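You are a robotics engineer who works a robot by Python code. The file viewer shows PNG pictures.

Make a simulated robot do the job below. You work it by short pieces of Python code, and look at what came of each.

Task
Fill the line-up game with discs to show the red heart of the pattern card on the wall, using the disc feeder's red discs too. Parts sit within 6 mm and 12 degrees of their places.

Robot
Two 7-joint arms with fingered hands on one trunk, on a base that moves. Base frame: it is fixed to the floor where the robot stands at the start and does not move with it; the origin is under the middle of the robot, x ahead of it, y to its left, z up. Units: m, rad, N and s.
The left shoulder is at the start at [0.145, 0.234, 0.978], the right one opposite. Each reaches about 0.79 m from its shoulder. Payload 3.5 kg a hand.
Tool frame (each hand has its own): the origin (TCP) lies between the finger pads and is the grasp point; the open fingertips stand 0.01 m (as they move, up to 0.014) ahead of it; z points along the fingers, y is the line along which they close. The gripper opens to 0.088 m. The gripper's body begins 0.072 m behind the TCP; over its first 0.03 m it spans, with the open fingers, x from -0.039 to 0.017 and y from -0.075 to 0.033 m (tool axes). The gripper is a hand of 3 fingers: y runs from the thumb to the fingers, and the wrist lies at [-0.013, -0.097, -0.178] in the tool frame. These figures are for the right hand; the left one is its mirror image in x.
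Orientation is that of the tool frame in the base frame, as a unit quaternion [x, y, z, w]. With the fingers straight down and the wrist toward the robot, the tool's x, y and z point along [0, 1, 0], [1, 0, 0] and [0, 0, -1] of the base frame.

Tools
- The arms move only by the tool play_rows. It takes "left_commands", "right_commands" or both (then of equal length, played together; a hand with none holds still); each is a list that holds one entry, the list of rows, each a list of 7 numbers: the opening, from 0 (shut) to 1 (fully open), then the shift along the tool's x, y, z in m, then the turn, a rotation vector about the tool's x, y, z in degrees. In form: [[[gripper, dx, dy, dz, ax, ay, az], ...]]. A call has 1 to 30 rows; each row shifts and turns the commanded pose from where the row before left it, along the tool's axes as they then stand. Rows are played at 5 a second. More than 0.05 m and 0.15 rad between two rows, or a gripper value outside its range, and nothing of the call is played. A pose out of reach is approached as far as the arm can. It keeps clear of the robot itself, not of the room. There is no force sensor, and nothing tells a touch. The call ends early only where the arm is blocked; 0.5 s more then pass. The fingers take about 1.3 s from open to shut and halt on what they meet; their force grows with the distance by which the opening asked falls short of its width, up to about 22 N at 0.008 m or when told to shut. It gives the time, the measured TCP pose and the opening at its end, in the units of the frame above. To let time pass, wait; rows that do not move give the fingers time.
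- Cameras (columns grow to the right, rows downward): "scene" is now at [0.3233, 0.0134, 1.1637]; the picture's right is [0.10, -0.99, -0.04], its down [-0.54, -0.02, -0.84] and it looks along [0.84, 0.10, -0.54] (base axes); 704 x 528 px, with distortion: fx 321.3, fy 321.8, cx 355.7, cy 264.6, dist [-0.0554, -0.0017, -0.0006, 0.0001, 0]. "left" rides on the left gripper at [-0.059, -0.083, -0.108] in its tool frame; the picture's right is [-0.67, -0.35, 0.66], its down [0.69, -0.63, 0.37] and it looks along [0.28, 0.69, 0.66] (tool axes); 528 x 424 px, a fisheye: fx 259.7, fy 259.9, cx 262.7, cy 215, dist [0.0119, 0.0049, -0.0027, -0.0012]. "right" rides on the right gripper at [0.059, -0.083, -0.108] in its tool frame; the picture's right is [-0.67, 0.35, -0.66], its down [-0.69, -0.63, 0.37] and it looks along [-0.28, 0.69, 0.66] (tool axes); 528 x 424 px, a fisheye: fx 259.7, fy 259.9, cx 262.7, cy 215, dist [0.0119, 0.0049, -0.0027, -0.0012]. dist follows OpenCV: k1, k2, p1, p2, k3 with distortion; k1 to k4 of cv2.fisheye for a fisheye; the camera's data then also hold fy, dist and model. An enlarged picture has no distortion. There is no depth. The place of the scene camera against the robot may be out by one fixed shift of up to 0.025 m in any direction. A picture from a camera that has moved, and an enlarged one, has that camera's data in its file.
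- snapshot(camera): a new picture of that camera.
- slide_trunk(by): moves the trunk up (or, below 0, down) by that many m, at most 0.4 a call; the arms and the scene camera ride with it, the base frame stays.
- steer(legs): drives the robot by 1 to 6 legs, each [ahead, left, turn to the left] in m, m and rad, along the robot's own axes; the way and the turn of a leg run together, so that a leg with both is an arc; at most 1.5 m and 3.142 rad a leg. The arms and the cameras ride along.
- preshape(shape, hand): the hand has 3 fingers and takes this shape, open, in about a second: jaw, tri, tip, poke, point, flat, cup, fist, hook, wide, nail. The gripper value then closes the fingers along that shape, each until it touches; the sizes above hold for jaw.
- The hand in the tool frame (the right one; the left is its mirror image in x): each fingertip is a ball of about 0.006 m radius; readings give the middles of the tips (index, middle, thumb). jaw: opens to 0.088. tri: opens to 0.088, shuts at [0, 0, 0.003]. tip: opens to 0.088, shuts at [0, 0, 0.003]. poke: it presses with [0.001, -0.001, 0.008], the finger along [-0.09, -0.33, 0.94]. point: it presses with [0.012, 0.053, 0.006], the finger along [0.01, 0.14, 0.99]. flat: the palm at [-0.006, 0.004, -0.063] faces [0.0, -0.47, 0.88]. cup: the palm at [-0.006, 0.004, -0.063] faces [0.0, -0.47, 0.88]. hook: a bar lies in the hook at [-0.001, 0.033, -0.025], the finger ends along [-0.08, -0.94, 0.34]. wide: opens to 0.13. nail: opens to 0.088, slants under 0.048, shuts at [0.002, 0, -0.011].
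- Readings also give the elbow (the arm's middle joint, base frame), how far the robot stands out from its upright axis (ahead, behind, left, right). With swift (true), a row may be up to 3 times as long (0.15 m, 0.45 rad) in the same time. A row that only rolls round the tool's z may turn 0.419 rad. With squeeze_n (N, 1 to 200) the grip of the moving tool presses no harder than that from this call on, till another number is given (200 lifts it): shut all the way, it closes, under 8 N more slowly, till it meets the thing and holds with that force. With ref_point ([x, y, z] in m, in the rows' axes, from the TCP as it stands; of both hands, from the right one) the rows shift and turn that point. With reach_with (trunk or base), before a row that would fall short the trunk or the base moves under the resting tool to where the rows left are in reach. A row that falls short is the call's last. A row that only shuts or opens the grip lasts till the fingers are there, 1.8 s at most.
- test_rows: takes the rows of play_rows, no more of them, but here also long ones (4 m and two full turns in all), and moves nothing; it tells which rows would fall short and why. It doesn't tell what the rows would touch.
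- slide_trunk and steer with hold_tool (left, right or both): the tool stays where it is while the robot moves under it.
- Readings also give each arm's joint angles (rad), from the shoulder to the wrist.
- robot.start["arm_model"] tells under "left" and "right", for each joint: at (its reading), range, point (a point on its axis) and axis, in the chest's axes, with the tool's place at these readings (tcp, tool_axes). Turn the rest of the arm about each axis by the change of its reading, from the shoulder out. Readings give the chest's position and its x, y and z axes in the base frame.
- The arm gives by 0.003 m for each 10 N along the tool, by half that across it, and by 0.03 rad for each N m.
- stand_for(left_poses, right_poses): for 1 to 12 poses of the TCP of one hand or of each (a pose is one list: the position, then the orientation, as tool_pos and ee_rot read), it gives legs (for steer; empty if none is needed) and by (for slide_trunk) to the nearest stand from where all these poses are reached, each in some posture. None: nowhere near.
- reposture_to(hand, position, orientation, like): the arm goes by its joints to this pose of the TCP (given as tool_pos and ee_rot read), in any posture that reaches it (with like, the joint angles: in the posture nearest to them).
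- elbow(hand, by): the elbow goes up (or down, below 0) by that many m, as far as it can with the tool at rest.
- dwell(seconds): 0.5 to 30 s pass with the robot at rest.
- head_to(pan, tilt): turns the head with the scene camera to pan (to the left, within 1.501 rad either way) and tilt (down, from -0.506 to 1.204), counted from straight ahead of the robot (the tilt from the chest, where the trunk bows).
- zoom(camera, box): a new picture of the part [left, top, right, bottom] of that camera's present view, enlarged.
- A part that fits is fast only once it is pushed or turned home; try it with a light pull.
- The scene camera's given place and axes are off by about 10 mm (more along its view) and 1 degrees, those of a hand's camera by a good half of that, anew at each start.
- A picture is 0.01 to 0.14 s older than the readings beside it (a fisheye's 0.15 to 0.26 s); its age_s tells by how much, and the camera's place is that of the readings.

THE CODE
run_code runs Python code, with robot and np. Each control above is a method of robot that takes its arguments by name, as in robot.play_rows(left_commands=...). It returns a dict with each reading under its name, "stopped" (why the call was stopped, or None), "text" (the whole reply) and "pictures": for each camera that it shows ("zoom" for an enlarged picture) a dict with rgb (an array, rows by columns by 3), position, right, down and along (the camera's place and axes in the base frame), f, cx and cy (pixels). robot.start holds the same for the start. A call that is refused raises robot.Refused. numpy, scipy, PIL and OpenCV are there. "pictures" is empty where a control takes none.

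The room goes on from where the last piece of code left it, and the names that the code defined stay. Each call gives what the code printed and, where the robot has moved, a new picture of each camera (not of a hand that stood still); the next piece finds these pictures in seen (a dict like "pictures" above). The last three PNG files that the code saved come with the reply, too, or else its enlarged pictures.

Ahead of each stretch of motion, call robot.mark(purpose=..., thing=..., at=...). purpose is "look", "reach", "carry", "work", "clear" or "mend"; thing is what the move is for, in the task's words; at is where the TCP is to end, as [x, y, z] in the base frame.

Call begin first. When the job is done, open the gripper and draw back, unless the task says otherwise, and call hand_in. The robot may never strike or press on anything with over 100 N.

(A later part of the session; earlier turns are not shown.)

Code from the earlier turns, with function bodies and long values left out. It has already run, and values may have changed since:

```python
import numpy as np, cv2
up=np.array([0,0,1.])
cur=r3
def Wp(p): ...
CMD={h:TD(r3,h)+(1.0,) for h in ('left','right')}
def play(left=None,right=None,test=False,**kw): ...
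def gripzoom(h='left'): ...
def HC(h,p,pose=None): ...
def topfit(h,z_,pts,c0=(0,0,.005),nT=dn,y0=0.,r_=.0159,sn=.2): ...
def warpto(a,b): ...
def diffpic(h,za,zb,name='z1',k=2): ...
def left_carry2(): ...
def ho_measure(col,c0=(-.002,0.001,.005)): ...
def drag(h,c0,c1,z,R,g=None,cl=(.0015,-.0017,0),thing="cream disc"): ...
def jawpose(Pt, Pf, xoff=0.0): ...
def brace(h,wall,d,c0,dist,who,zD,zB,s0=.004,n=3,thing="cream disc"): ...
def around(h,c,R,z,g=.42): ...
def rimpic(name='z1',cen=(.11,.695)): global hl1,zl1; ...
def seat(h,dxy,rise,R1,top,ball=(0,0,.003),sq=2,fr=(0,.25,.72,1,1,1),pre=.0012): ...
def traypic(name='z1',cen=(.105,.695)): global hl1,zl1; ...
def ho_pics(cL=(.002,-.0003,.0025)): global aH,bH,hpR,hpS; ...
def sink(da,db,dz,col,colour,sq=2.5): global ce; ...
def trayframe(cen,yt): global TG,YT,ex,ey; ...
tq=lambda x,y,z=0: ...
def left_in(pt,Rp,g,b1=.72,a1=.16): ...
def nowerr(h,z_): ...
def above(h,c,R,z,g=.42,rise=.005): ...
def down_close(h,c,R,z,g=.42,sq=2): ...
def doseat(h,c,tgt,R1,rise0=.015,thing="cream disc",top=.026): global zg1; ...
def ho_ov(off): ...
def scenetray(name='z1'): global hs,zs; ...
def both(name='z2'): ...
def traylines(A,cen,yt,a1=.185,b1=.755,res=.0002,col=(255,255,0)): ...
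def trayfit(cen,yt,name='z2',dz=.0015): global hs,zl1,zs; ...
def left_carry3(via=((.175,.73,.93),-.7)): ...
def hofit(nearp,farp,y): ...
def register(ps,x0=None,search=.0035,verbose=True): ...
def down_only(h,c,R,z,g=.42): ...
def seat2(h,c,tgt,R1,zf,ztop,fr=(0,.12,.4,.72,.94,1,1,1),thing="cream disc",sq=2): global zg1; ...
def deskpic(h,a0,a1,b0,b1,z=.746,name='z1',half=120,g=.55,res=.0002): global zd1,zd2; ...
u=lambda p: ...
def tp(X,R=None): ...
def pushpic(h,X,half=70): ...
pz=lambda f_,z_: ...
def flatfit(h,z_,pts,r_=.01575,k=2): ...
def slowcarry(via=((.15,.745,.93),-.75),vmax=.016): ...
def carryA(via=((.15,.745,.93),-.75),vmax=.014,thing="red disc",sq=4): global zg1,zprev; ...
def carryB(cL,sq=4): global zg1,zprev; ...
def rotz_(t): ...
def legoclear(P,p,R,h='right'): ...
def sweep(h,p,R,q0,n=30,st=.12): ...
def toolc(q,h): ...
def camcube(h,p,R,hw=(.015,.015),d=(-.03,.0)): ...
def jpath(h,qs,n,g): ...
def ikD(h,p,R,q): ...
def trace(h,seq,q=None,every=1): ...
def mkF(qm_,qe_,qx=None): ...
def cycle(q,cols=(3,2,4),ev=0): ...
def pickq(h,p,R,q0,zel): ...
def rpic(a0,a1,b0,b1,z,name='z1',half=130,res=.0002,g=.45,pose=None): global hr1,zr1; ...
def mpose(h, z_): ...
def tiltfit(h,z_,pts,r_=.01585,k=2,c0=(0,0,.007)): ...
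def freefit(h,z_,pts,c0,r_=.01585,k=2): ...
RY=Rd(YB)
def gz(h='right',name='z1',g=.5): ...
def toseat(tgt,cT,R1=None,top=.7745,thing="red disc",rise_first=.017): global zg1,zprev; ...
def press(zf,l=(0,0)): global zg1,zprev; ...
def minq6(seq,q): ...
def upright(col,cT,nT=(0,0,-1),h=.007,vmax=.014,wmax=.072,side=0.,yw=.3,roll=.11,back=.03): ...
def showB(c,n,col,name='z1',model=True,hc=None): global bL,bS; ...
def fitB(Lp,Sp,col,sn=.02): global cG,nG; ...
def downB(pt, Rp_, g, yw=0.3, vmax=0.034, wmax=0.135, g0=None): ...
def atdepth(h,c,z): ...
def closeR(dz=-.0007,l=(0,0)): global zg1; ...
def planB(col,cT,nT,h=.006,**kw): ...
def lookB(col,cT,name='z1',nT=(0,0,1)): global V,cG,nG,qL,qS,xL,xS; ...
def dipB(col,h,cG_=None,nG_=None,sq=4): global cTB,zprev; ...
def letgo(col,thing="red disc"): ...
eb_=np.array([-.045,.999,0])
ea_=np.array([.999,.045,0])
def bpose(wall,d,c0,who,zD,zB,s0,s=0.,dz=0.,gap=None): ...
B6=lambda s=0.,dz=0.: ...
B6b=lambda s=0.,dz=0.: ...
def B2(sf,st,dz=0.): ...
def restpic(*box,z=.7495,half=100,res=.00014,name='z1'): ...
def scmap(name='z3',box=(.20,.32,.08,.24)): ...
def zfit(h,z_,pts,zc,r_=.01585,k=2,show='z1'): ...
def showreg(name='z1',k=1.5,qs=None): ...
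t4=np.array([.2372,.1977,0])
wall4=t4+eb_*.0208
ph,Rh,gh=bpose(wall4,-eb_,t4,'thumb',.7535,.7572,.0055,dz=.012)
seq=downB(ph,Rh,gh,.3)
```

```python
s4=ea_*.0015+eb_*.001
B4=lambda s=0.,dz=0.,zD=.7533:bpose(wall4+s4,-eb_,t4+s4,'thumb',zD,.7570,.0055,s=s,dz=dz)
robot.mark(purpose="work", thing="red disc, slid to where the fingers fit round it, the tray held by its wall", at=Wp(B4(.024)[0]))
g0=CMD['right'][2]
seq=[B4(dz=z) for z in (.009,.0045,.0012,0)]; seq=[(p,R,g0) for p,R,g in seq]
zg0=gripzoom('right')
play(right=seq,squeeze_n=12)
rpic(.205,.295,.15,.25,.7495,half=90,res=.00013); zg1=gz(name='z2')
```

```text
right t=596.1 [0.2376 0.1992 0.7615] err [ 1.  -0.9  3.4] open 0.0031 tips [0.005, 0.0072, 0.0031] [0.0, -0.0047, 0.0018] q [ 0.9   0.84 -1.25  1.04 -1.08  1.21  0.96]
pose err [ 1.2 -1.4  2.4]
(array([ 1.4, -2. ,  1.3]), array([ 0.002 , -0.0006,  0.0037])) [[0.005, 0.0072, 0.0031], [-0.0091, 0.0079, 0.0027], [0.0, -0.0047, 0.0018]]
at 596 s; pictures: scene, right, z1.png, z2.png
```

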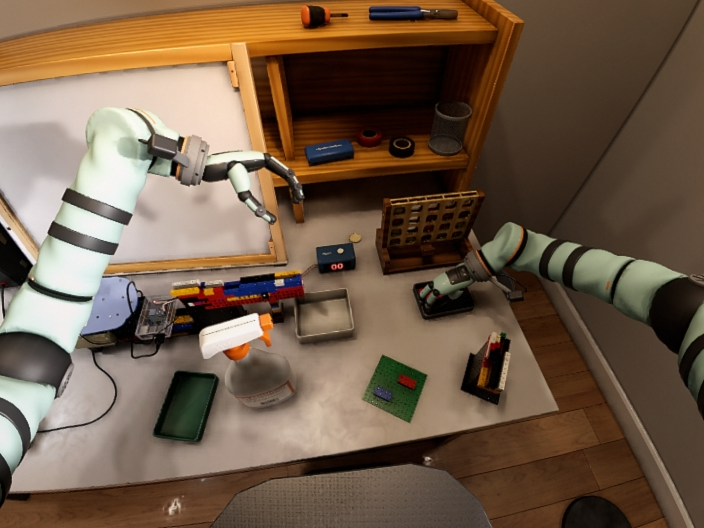

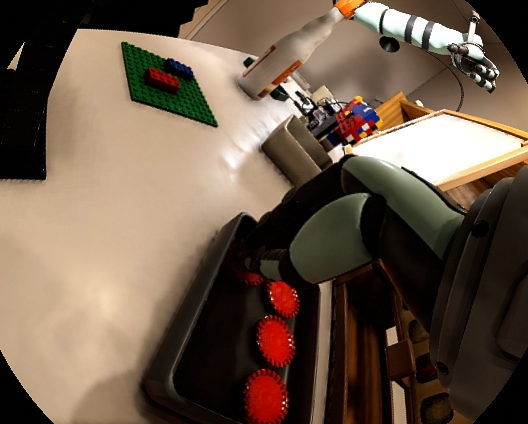

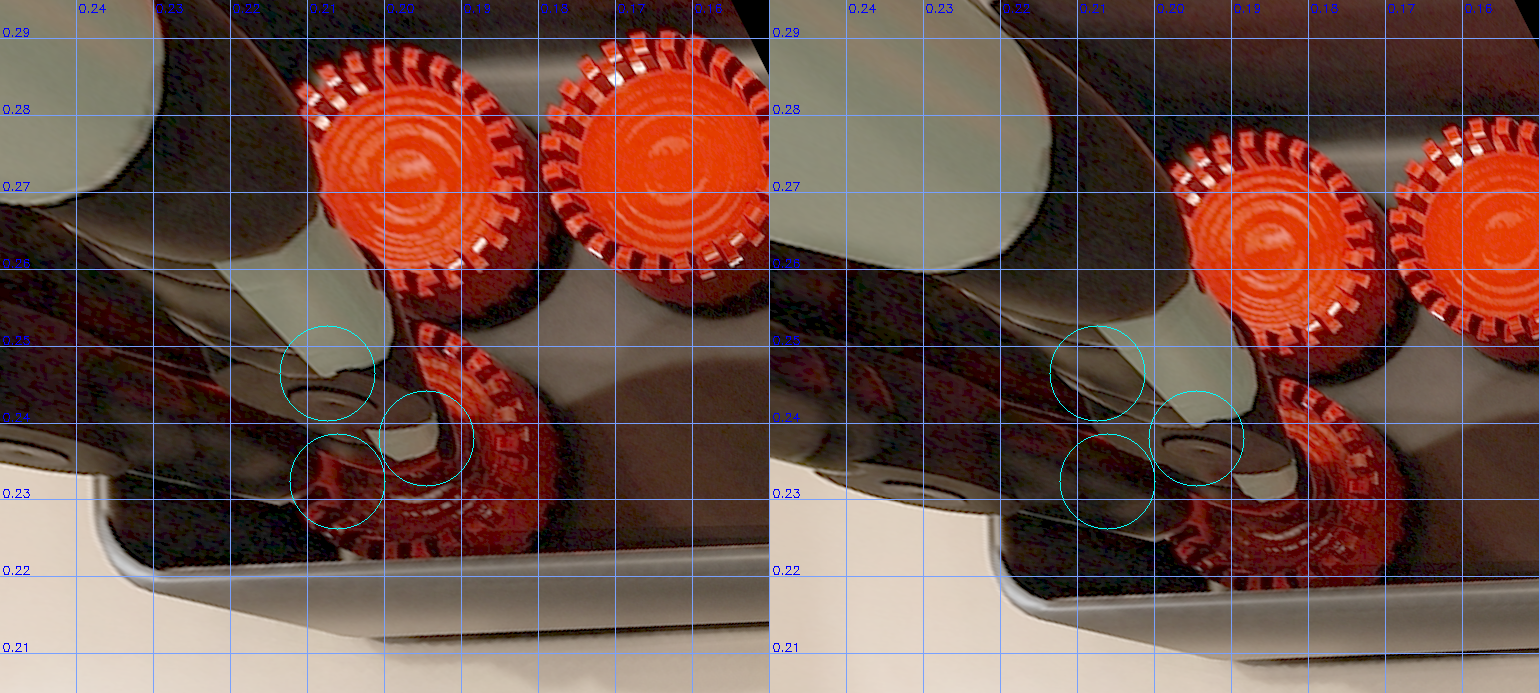

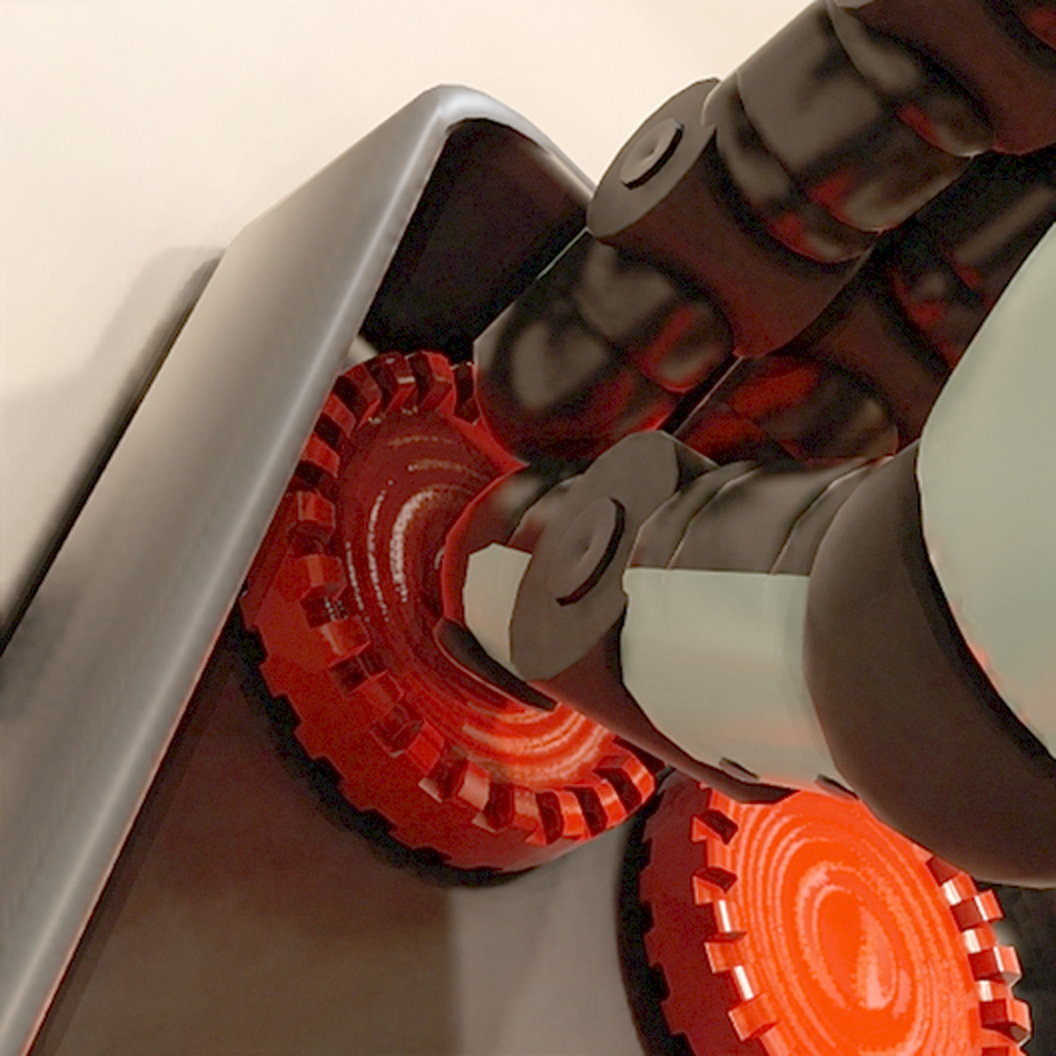

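```python
B4b=lambda s=0.,dz=0.:bpose(wall4+s4+eb_*.001,-eb_,t4+s4,'thumb',.7530,.7562,.0055,s=s,dz=dz)
sq=[B4b(s) for s in (.006,.012,.018,.024)]
print([ (np.round(s_[0],4),round(s_[2],3)) for s_ in sq])
play(right=sq,squeeze_n=12)
restpic(.205,.295,.135,.245); scmap(); print(cur['right_fingertips'])
```

```text
[(array([0.2367, 0.1979, 0.7576]), 0.112), (array([0.2368, 0.195 , 0.7576]), 0.18), (array([0.237 , 0.1921, 0.7576]), 0.249), (array([0.2371, 0.1891, 0.7576]), 0.318)]
right t=597.4 [0.2373 0.1876 0.7594] err [ 0.2 -1.5  1.8] open 0.0335 tips [0.0052, 0.0203, 0.0042] [0.0004, -0.0258, 0.0026] q [ 0.95  0.89 -1.33  1.16 -1.18  1.08  1.16]
pose err [ 2.1 -0.9  1.5]
[[0.0052, 0.0203, 0.0042], [-0.0091, 0.0254, 0.0034], [0.0004, -0.0258, 0.0026]]
at 597 s; pictures: scene, right, z1.png, z3.png
```

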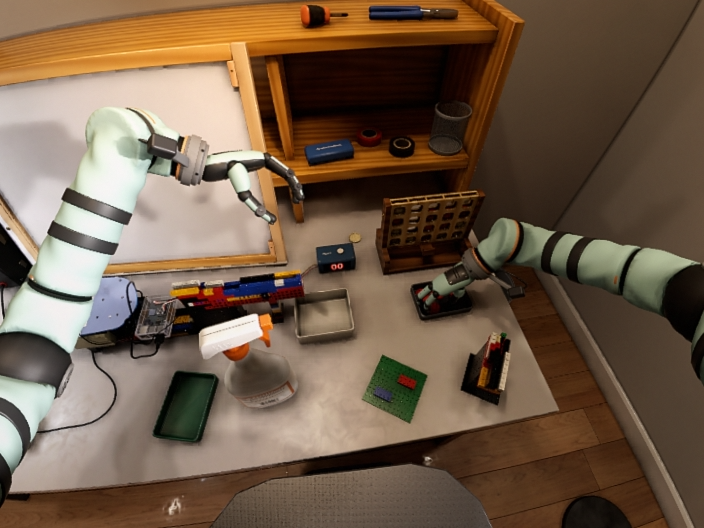

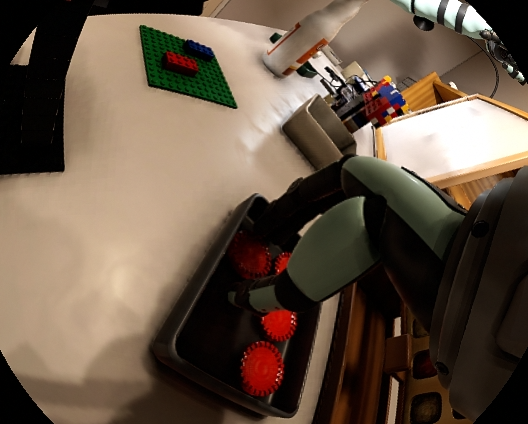

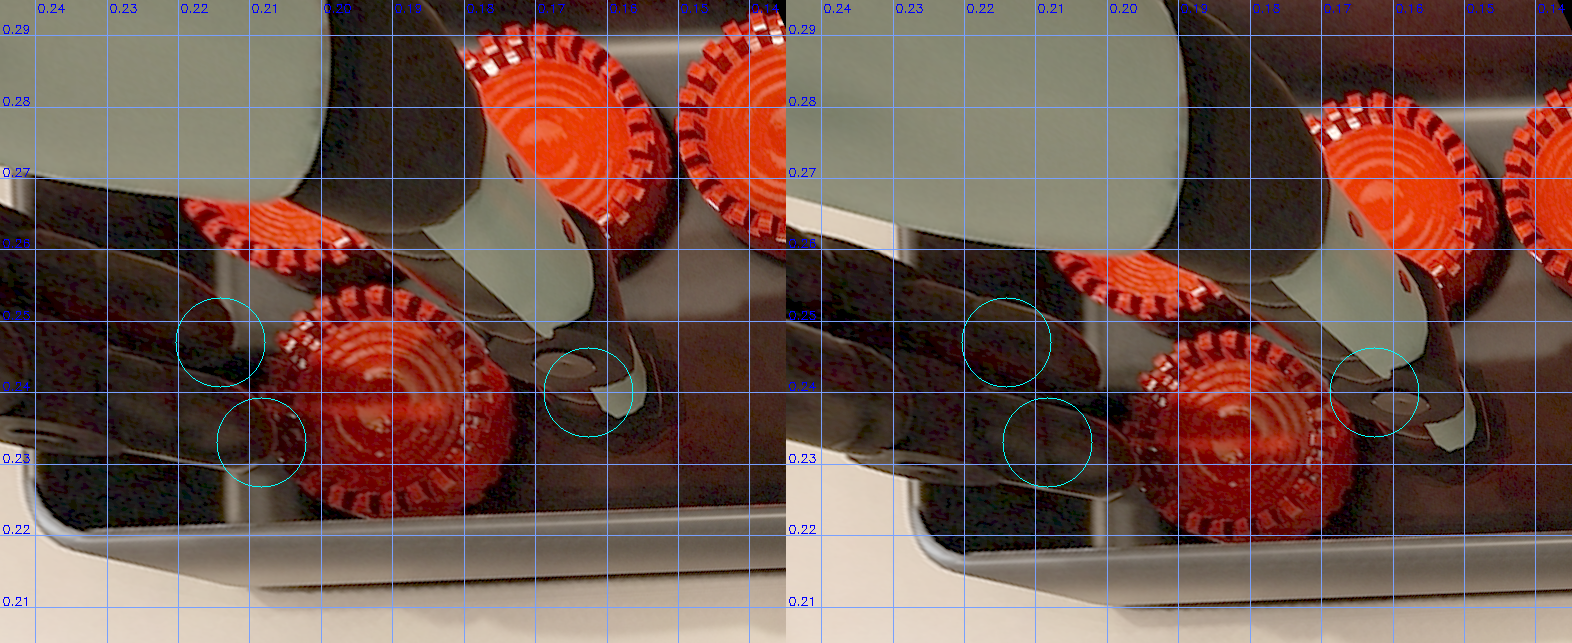

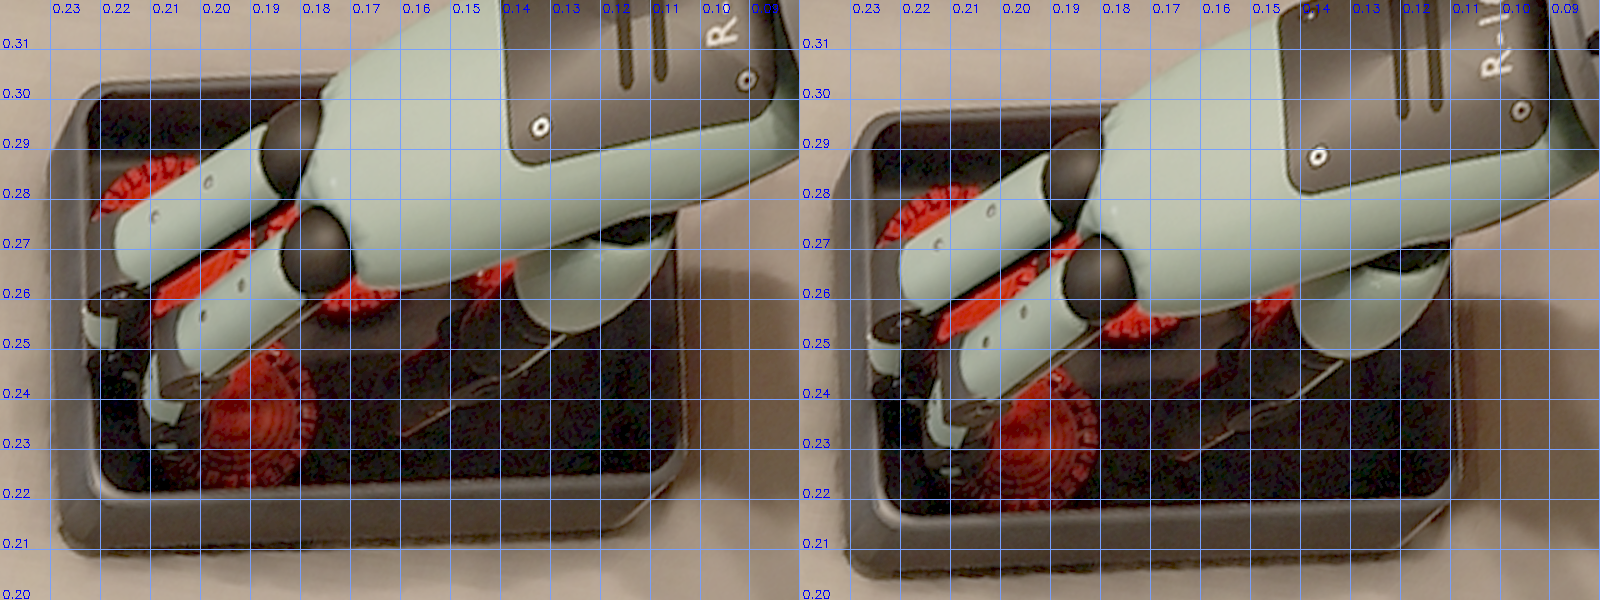

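```python
p,R,g=CMD['right']
P0=np.array([.2368,.1910,0])
seq=[(P0+up*.7590,RY,.41),(P0+up*.7562,RY,.41),(P0-eb_*.001+up*.7552,RY,.41),(P0-eb_*.005+up*.7548,RY,.41),(P0-eb_*.0095+up*.7548,RY,.41)]
robot.mark(purpose="work", thing="red disc, pushed by its rim to where the fingers fit round it", at=Wp(seq[-1][0]))
play(right=seq,squeeze_n=12)
restpic(.205,.295,.135,.245,name='z2'); scmap(); zg0=gz()
```

```text
right t=598.9 [0.2392 0.1805 0.7577] err [ 1.9 -1.   2.9] open 0.0357 tips [0.005, 0.0228, 0.0033] [0.0006, -0.0244, 0.0037] q [ 0.99  0.89 -1.38  1.18 -1.24  1.06  1.22]
pose err [ 1.  -1.2  2.4]
(array([ 1. , -1.2,  2.4]), array([0.0065, 0.0025, 0.0021])) [[0.005, 0.0228, 0.0033], [-0.0092, 0.024, 0.0045], [0.0006, -0.0244, 0.0037]]
at 599 s; pictures: scene, right, z2.png, z3.png, z1.png
```

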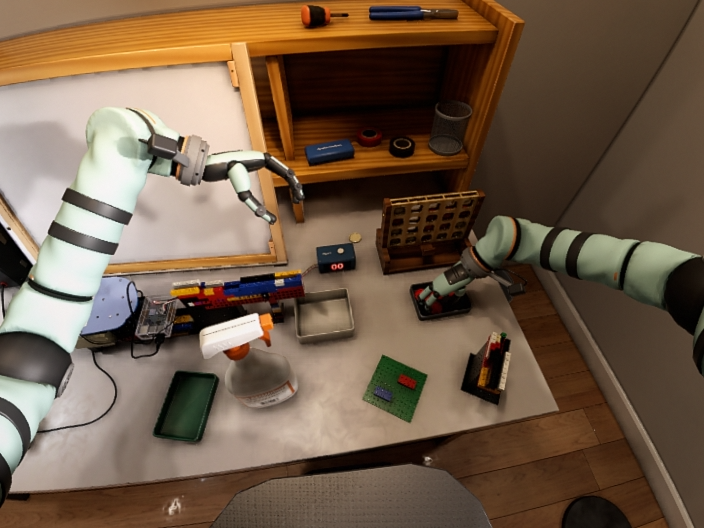

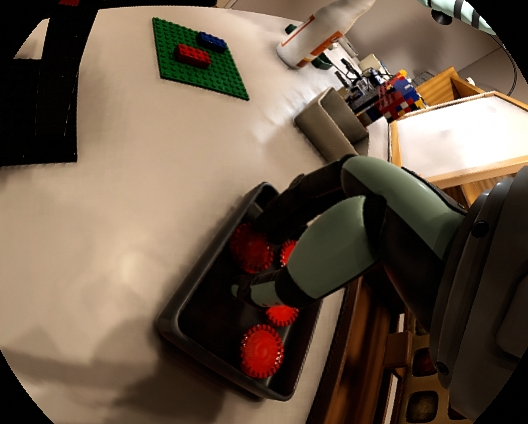

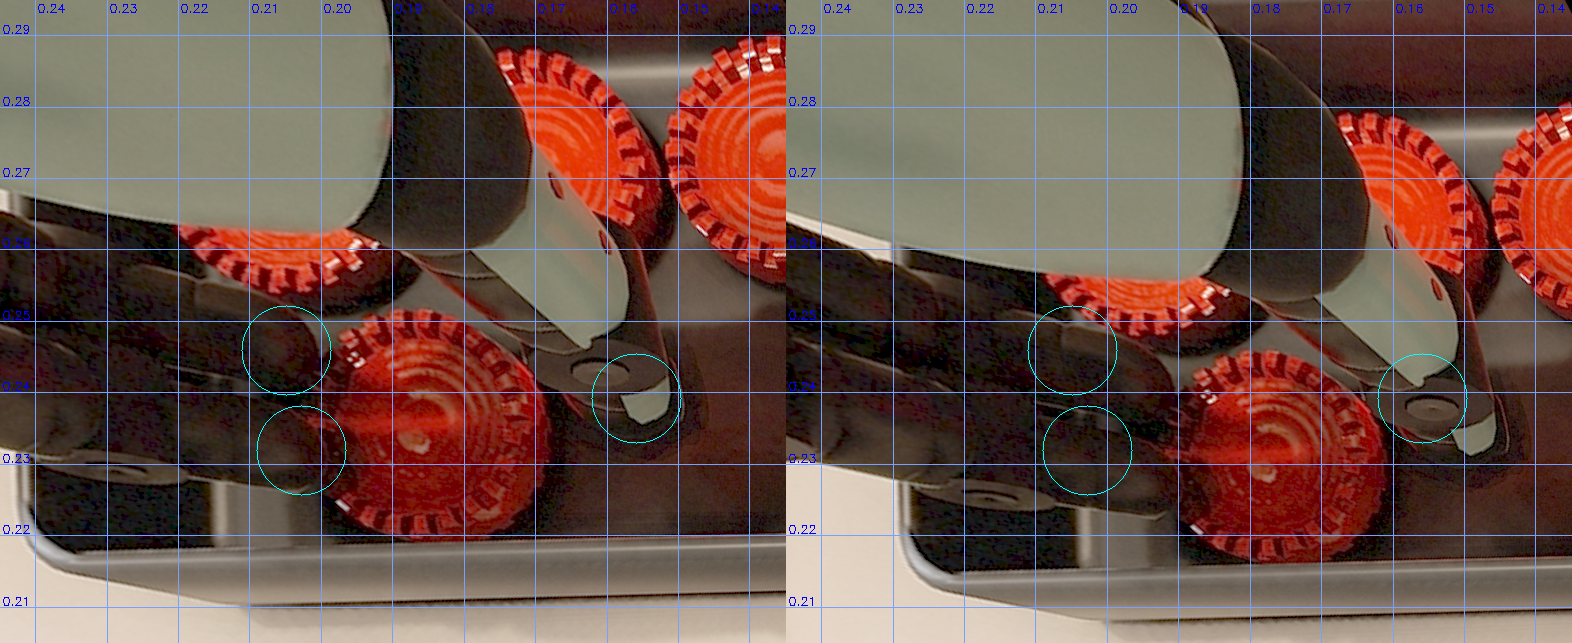

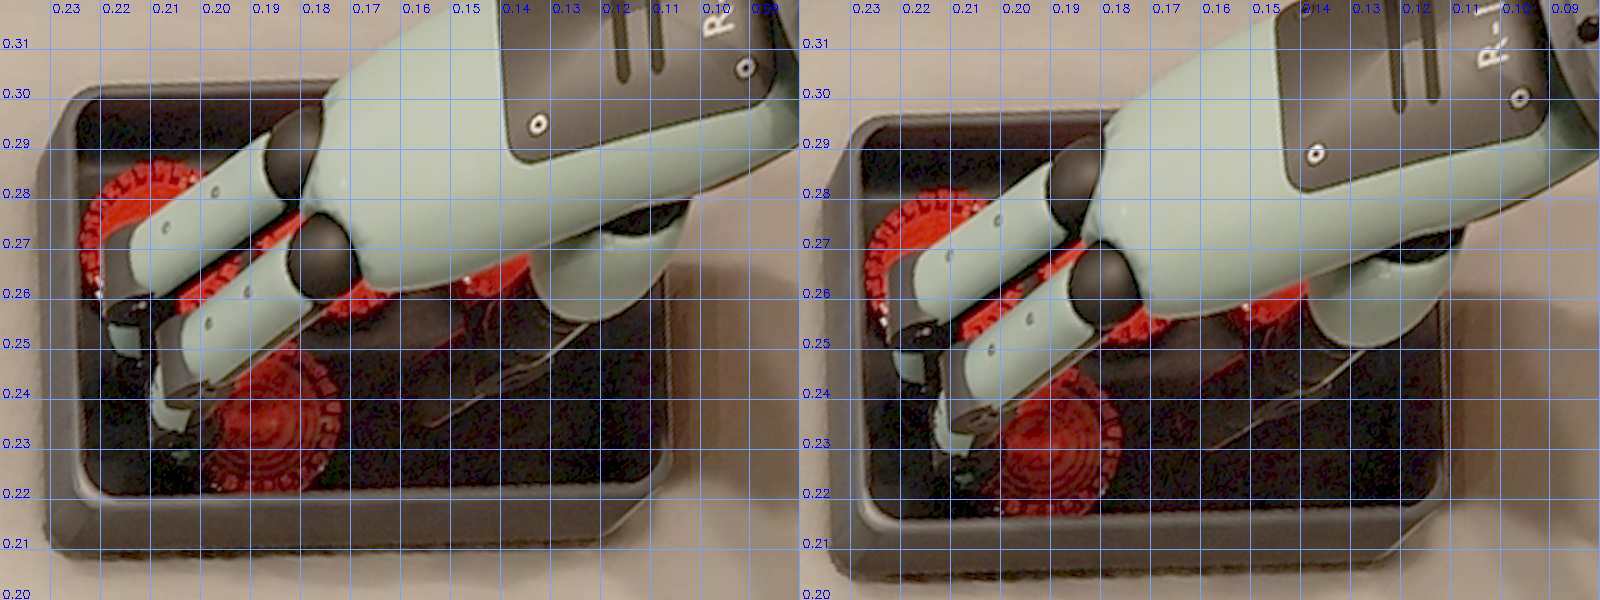

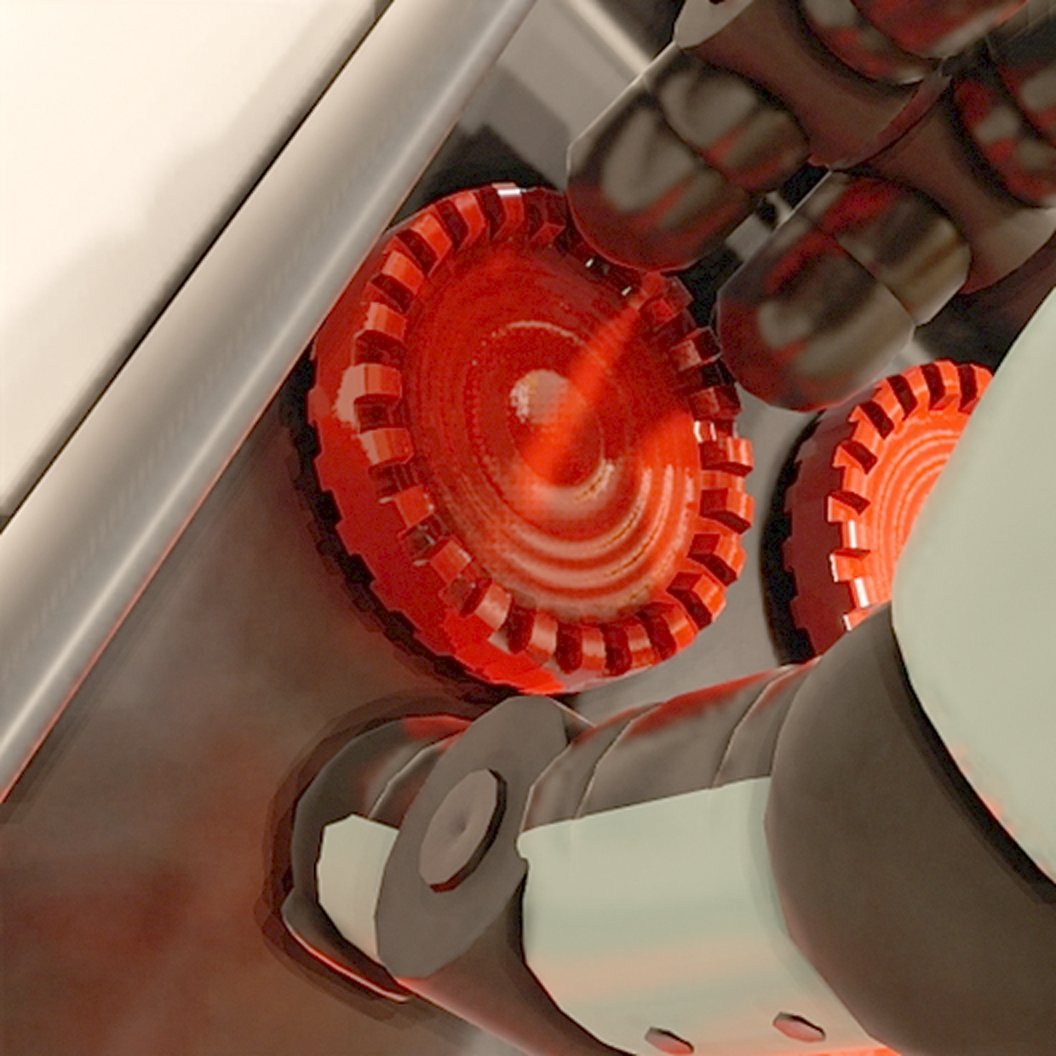

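```python
pts=[(455,195),(505,184),(555,192),(688,287),(720,345),(740,400),(752,455),(752,510),(742,565),(724,605),(697,635),(660,660),(605,673),(552,668),(495,640),(450,598),(412,545),(380,480),(360,420),(356,355),(368,300),(385,250),(415,217)]
cT,nT=tiltfit('right',zg0,pts,c0=(0,0,.01)); cT2=zfit('right',zg0,pts,.7467)
```

```text
level fit [3.22 5.13 8.1 ] rms 2.82 desk [0.2356 0.1855 0.7496]
fixed-depth fit [ 1.22  8.1  12.06] rms 1.42 desk [0.237  0.1885 0.7455]
at 599 s; pictures: z1.png
```

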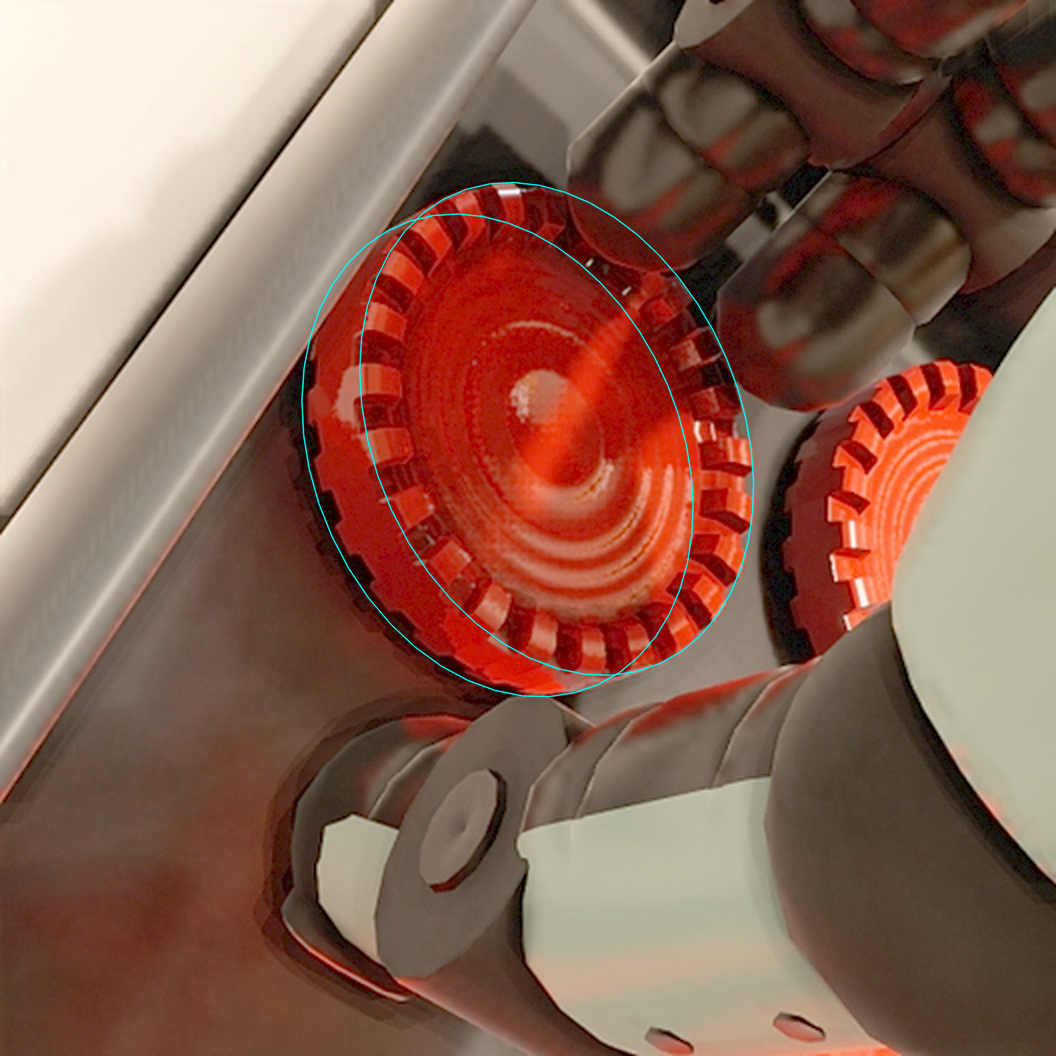

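```python
p,R,g=CMD['right']; pg=p+R@np.array([.0029,.0072,0]); pg[2]=.7532
robot.mark(purpose="reach", thing="red disc in the black tray", at=Wp(pg))
Z=lambda q,z:np.array([q[0],q[1],z])
seq=[(Z(p,.7595),RY,g),(Z(p*.4+pg*.6,.7605),RY,g),(Z(pg,.7595),RY,g),(Z(pg,.7565),RY,g),(Z(pg,.7542),RY,g),(pg,RY,g)]
play(right=seq,squeeze_n=12); zg0=gz(); restpic(.205,.295,.135,.245,name='z2')
```

```text
right t=600.9 [0.234  0.1867 0.7537] err [ 0.1 -1.8  0.5] open 0.0361 tips [0.005, 0.0228, 0.0033] [-0.0004, -0.0246, 0.0023] q [ 0.98  0.89 -1.38  1.19 -1.25  1.04  1.25]
(array([ 2.6, -2. , -0.1]), array([0.0013, 0.0028, 0.0008])) [[0.005, 0.0228, 0.0033], [-0.0091, 0.0239, 0.0033], [-0.0004, -0.0246, 0.0023]]
pose err [ 2.6 -2.  -0.1]
at 601 s; pictures: scene, right, z1.png, z2.png
```

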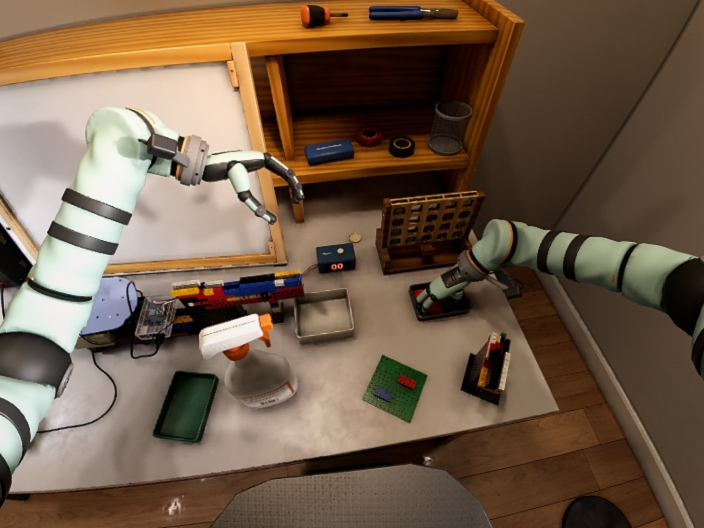

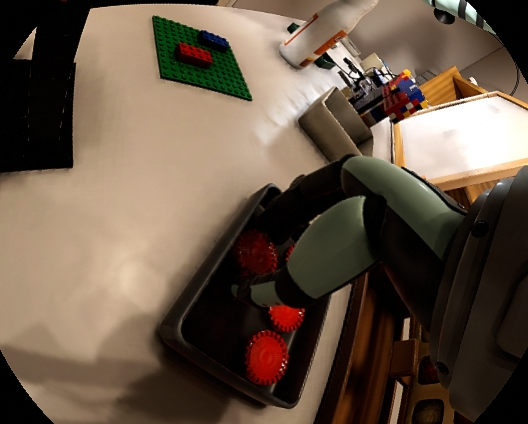

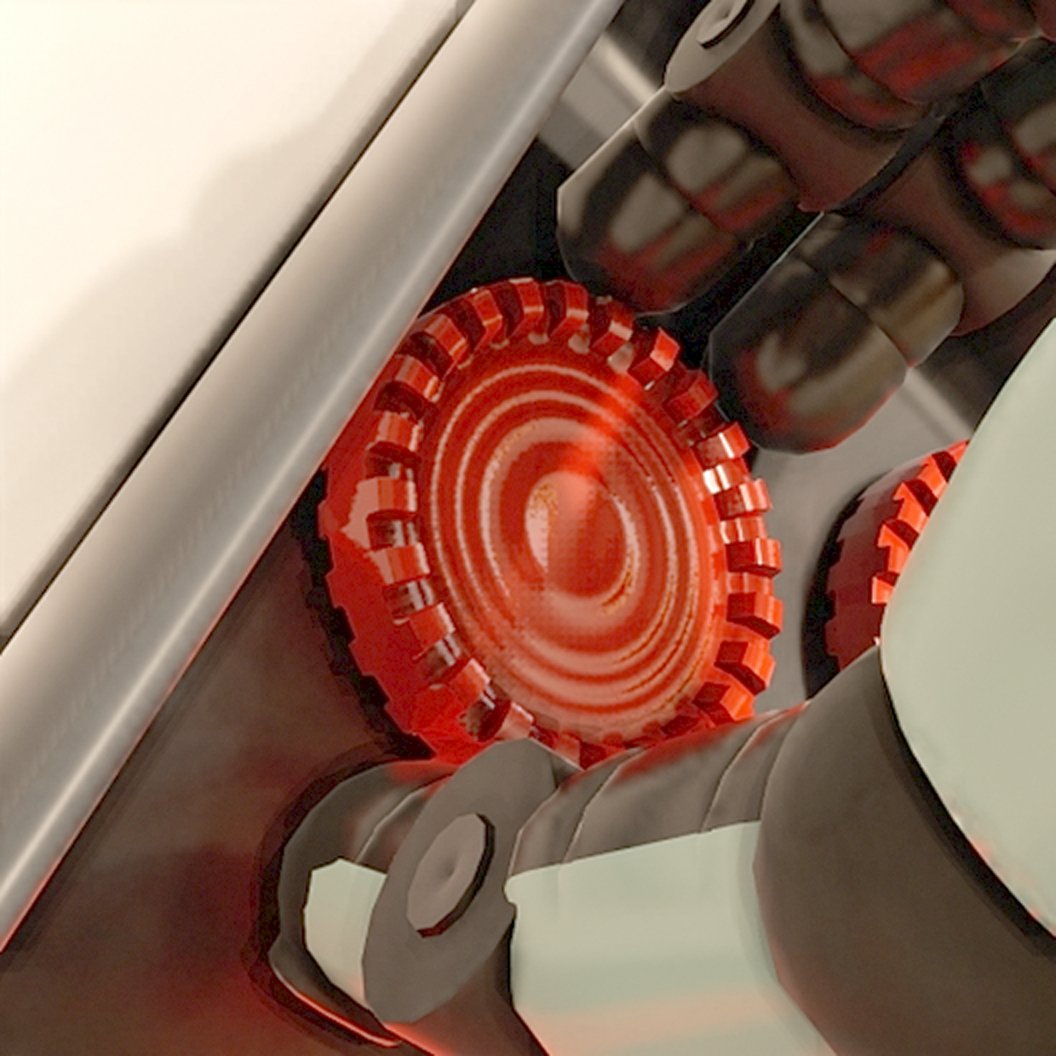

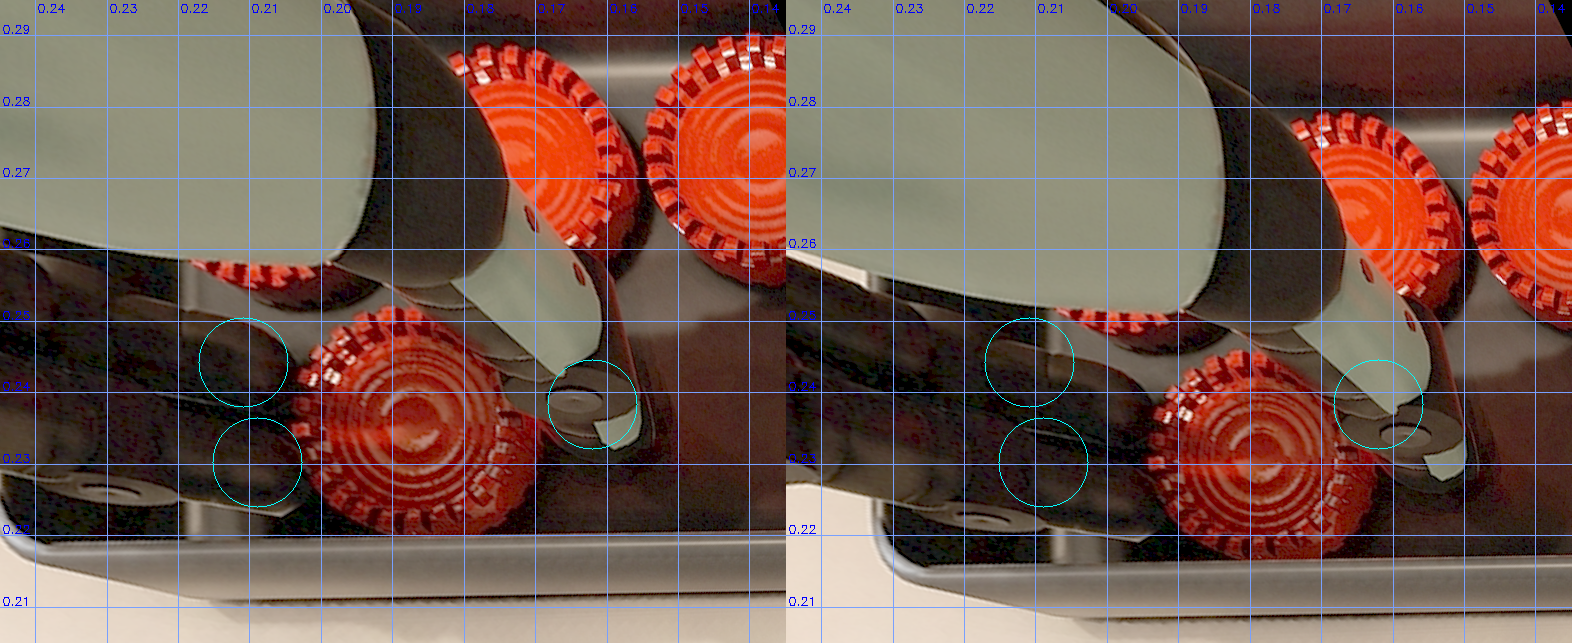

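```python
pts=[(470,290),(525,278),(578,283),(628,308),(672,336),(712,382),(745,437),(768,495),(780,553),(782,612),(774,665),(752,712),(428,315),(397,352),(378,410),(367,475),(370,545),(388,605),(420,668),(462,722)]
cT2=zfit('right',zg0,pts,.7467)
```

```text
fixed-depth fit [-0.39  2.86  7.98] rms 2.82 desk [0.2355 0.1895 0.7454]
at 601 s; pictures: z1.png
```

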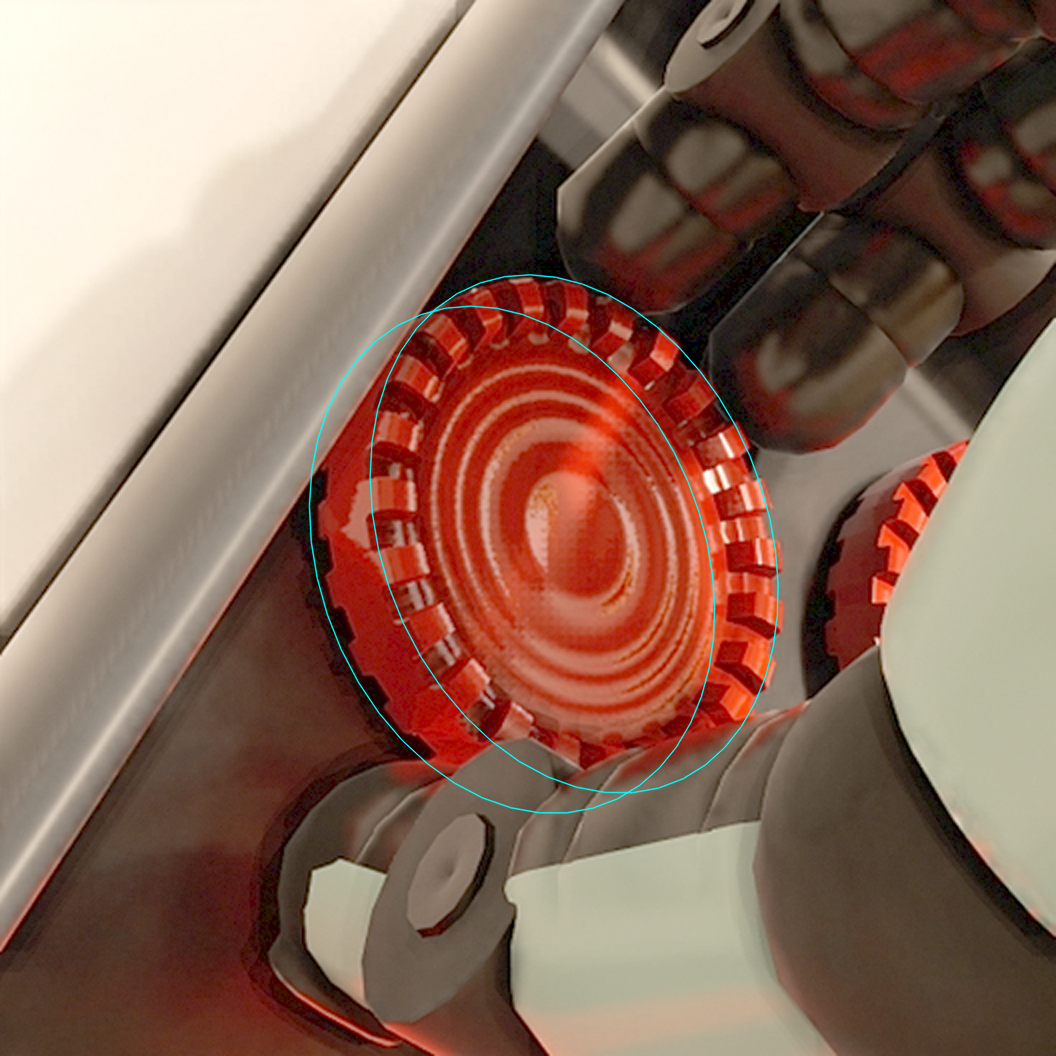

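```python
closeR(-.0007,(.0017,.002)); diffpic('right',zg0,zg1,'z2',k=1); scmap()
```

```text
right t=602.2 [0.2334 0.1899 0.7539] err [ 1.3 -0.5  1.1] open 0.0284 tips [0.0056, 0.0186, 0.0029] [0.0001, -0.021, 0.0037] q [ 0.98  0.89 -1.39  1.2  -1.25  1.03  1.27]
(array([ 2.6, -1.5, -0.9]), array([-0.0015,  0.001 ,  0.0021])) [[0.0056, 0.0186, 0.0029], [-0.0091, 0.0208, 0.0026], [0.0001, -0.021, 0.0037]]
at 602 s; pictures: scene, right, z1.png, z2.png, z3.png
```

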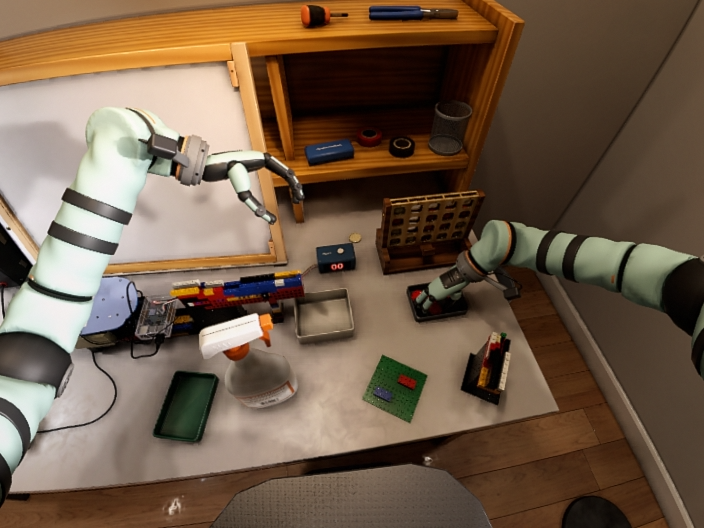

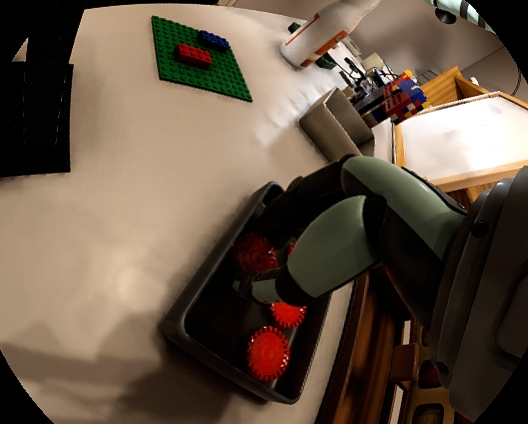

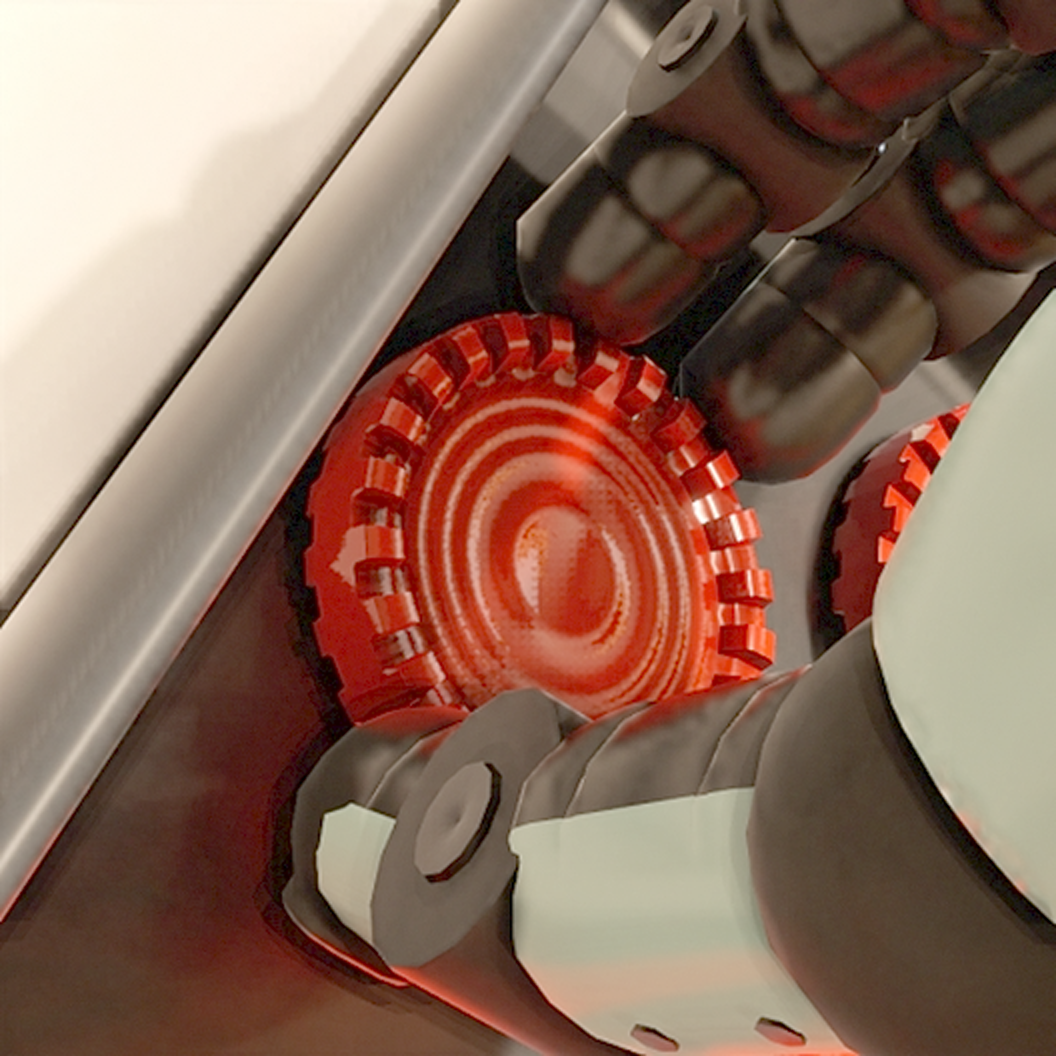

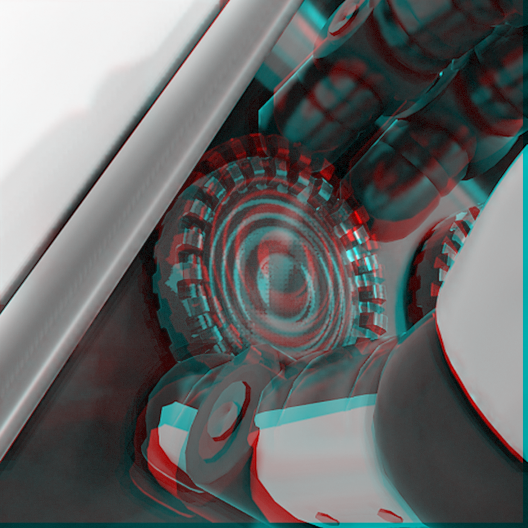

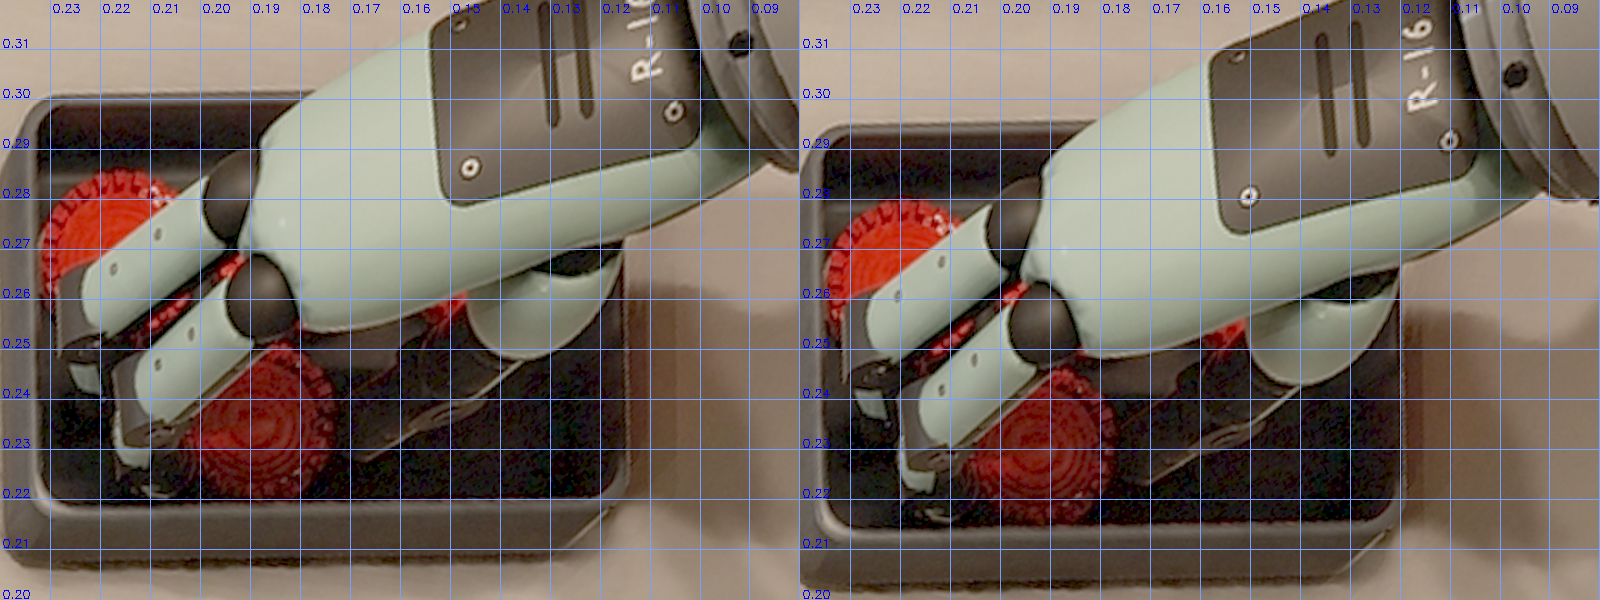

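```python
toseat((.2839,.2326),(-.0022,-.001),rise_first=.012)
rpic(.24,.32,.18,.28,.7595,half=90,res=.00013); scmap(box=(.20,.32,.10,.26))
```

```text
[[0.2321, 0.1904, 0.7543], [0.2321, 0.1904, 0.7568], [0.2343, 0.1923, 0.7607], [0.2386, 0.1961, 0.7684], [0.2442, 0.2009, 0.7729], [0.2514, 0.2072, 0.7734], [0.2586, 0.2135, 0.7736], [0.2658, 0.2197, 0.7739], [0.2731, 0.226, 0.7742], [0.2794, 0.2315, 0.7744], [0.2816, 0.2335, 0.7745]]
right 11 rows lego 0.019 margin 1.00 dq 0.04 err 0.0002 [ 1.09  0.74 -1.39  1.03 -1.26  1.1   1.29] elbow [0.06 0.05 1.09]
right t=604.7 [0.2794 0.233  0.7741] err [-2.3 -0.4 -0.4] open 0.0264 tips [0.0059, 0.02, 0.0026] [0.0001, -0.021, 0.0037] q [ 1.09  0.74 -1.4   1.03 -1.26  1.11  1.28]
pose err [-1.4 -1.  -0.8]
at 605 s; pictures: scene, right, z2.png, z1.png, z3.png
```

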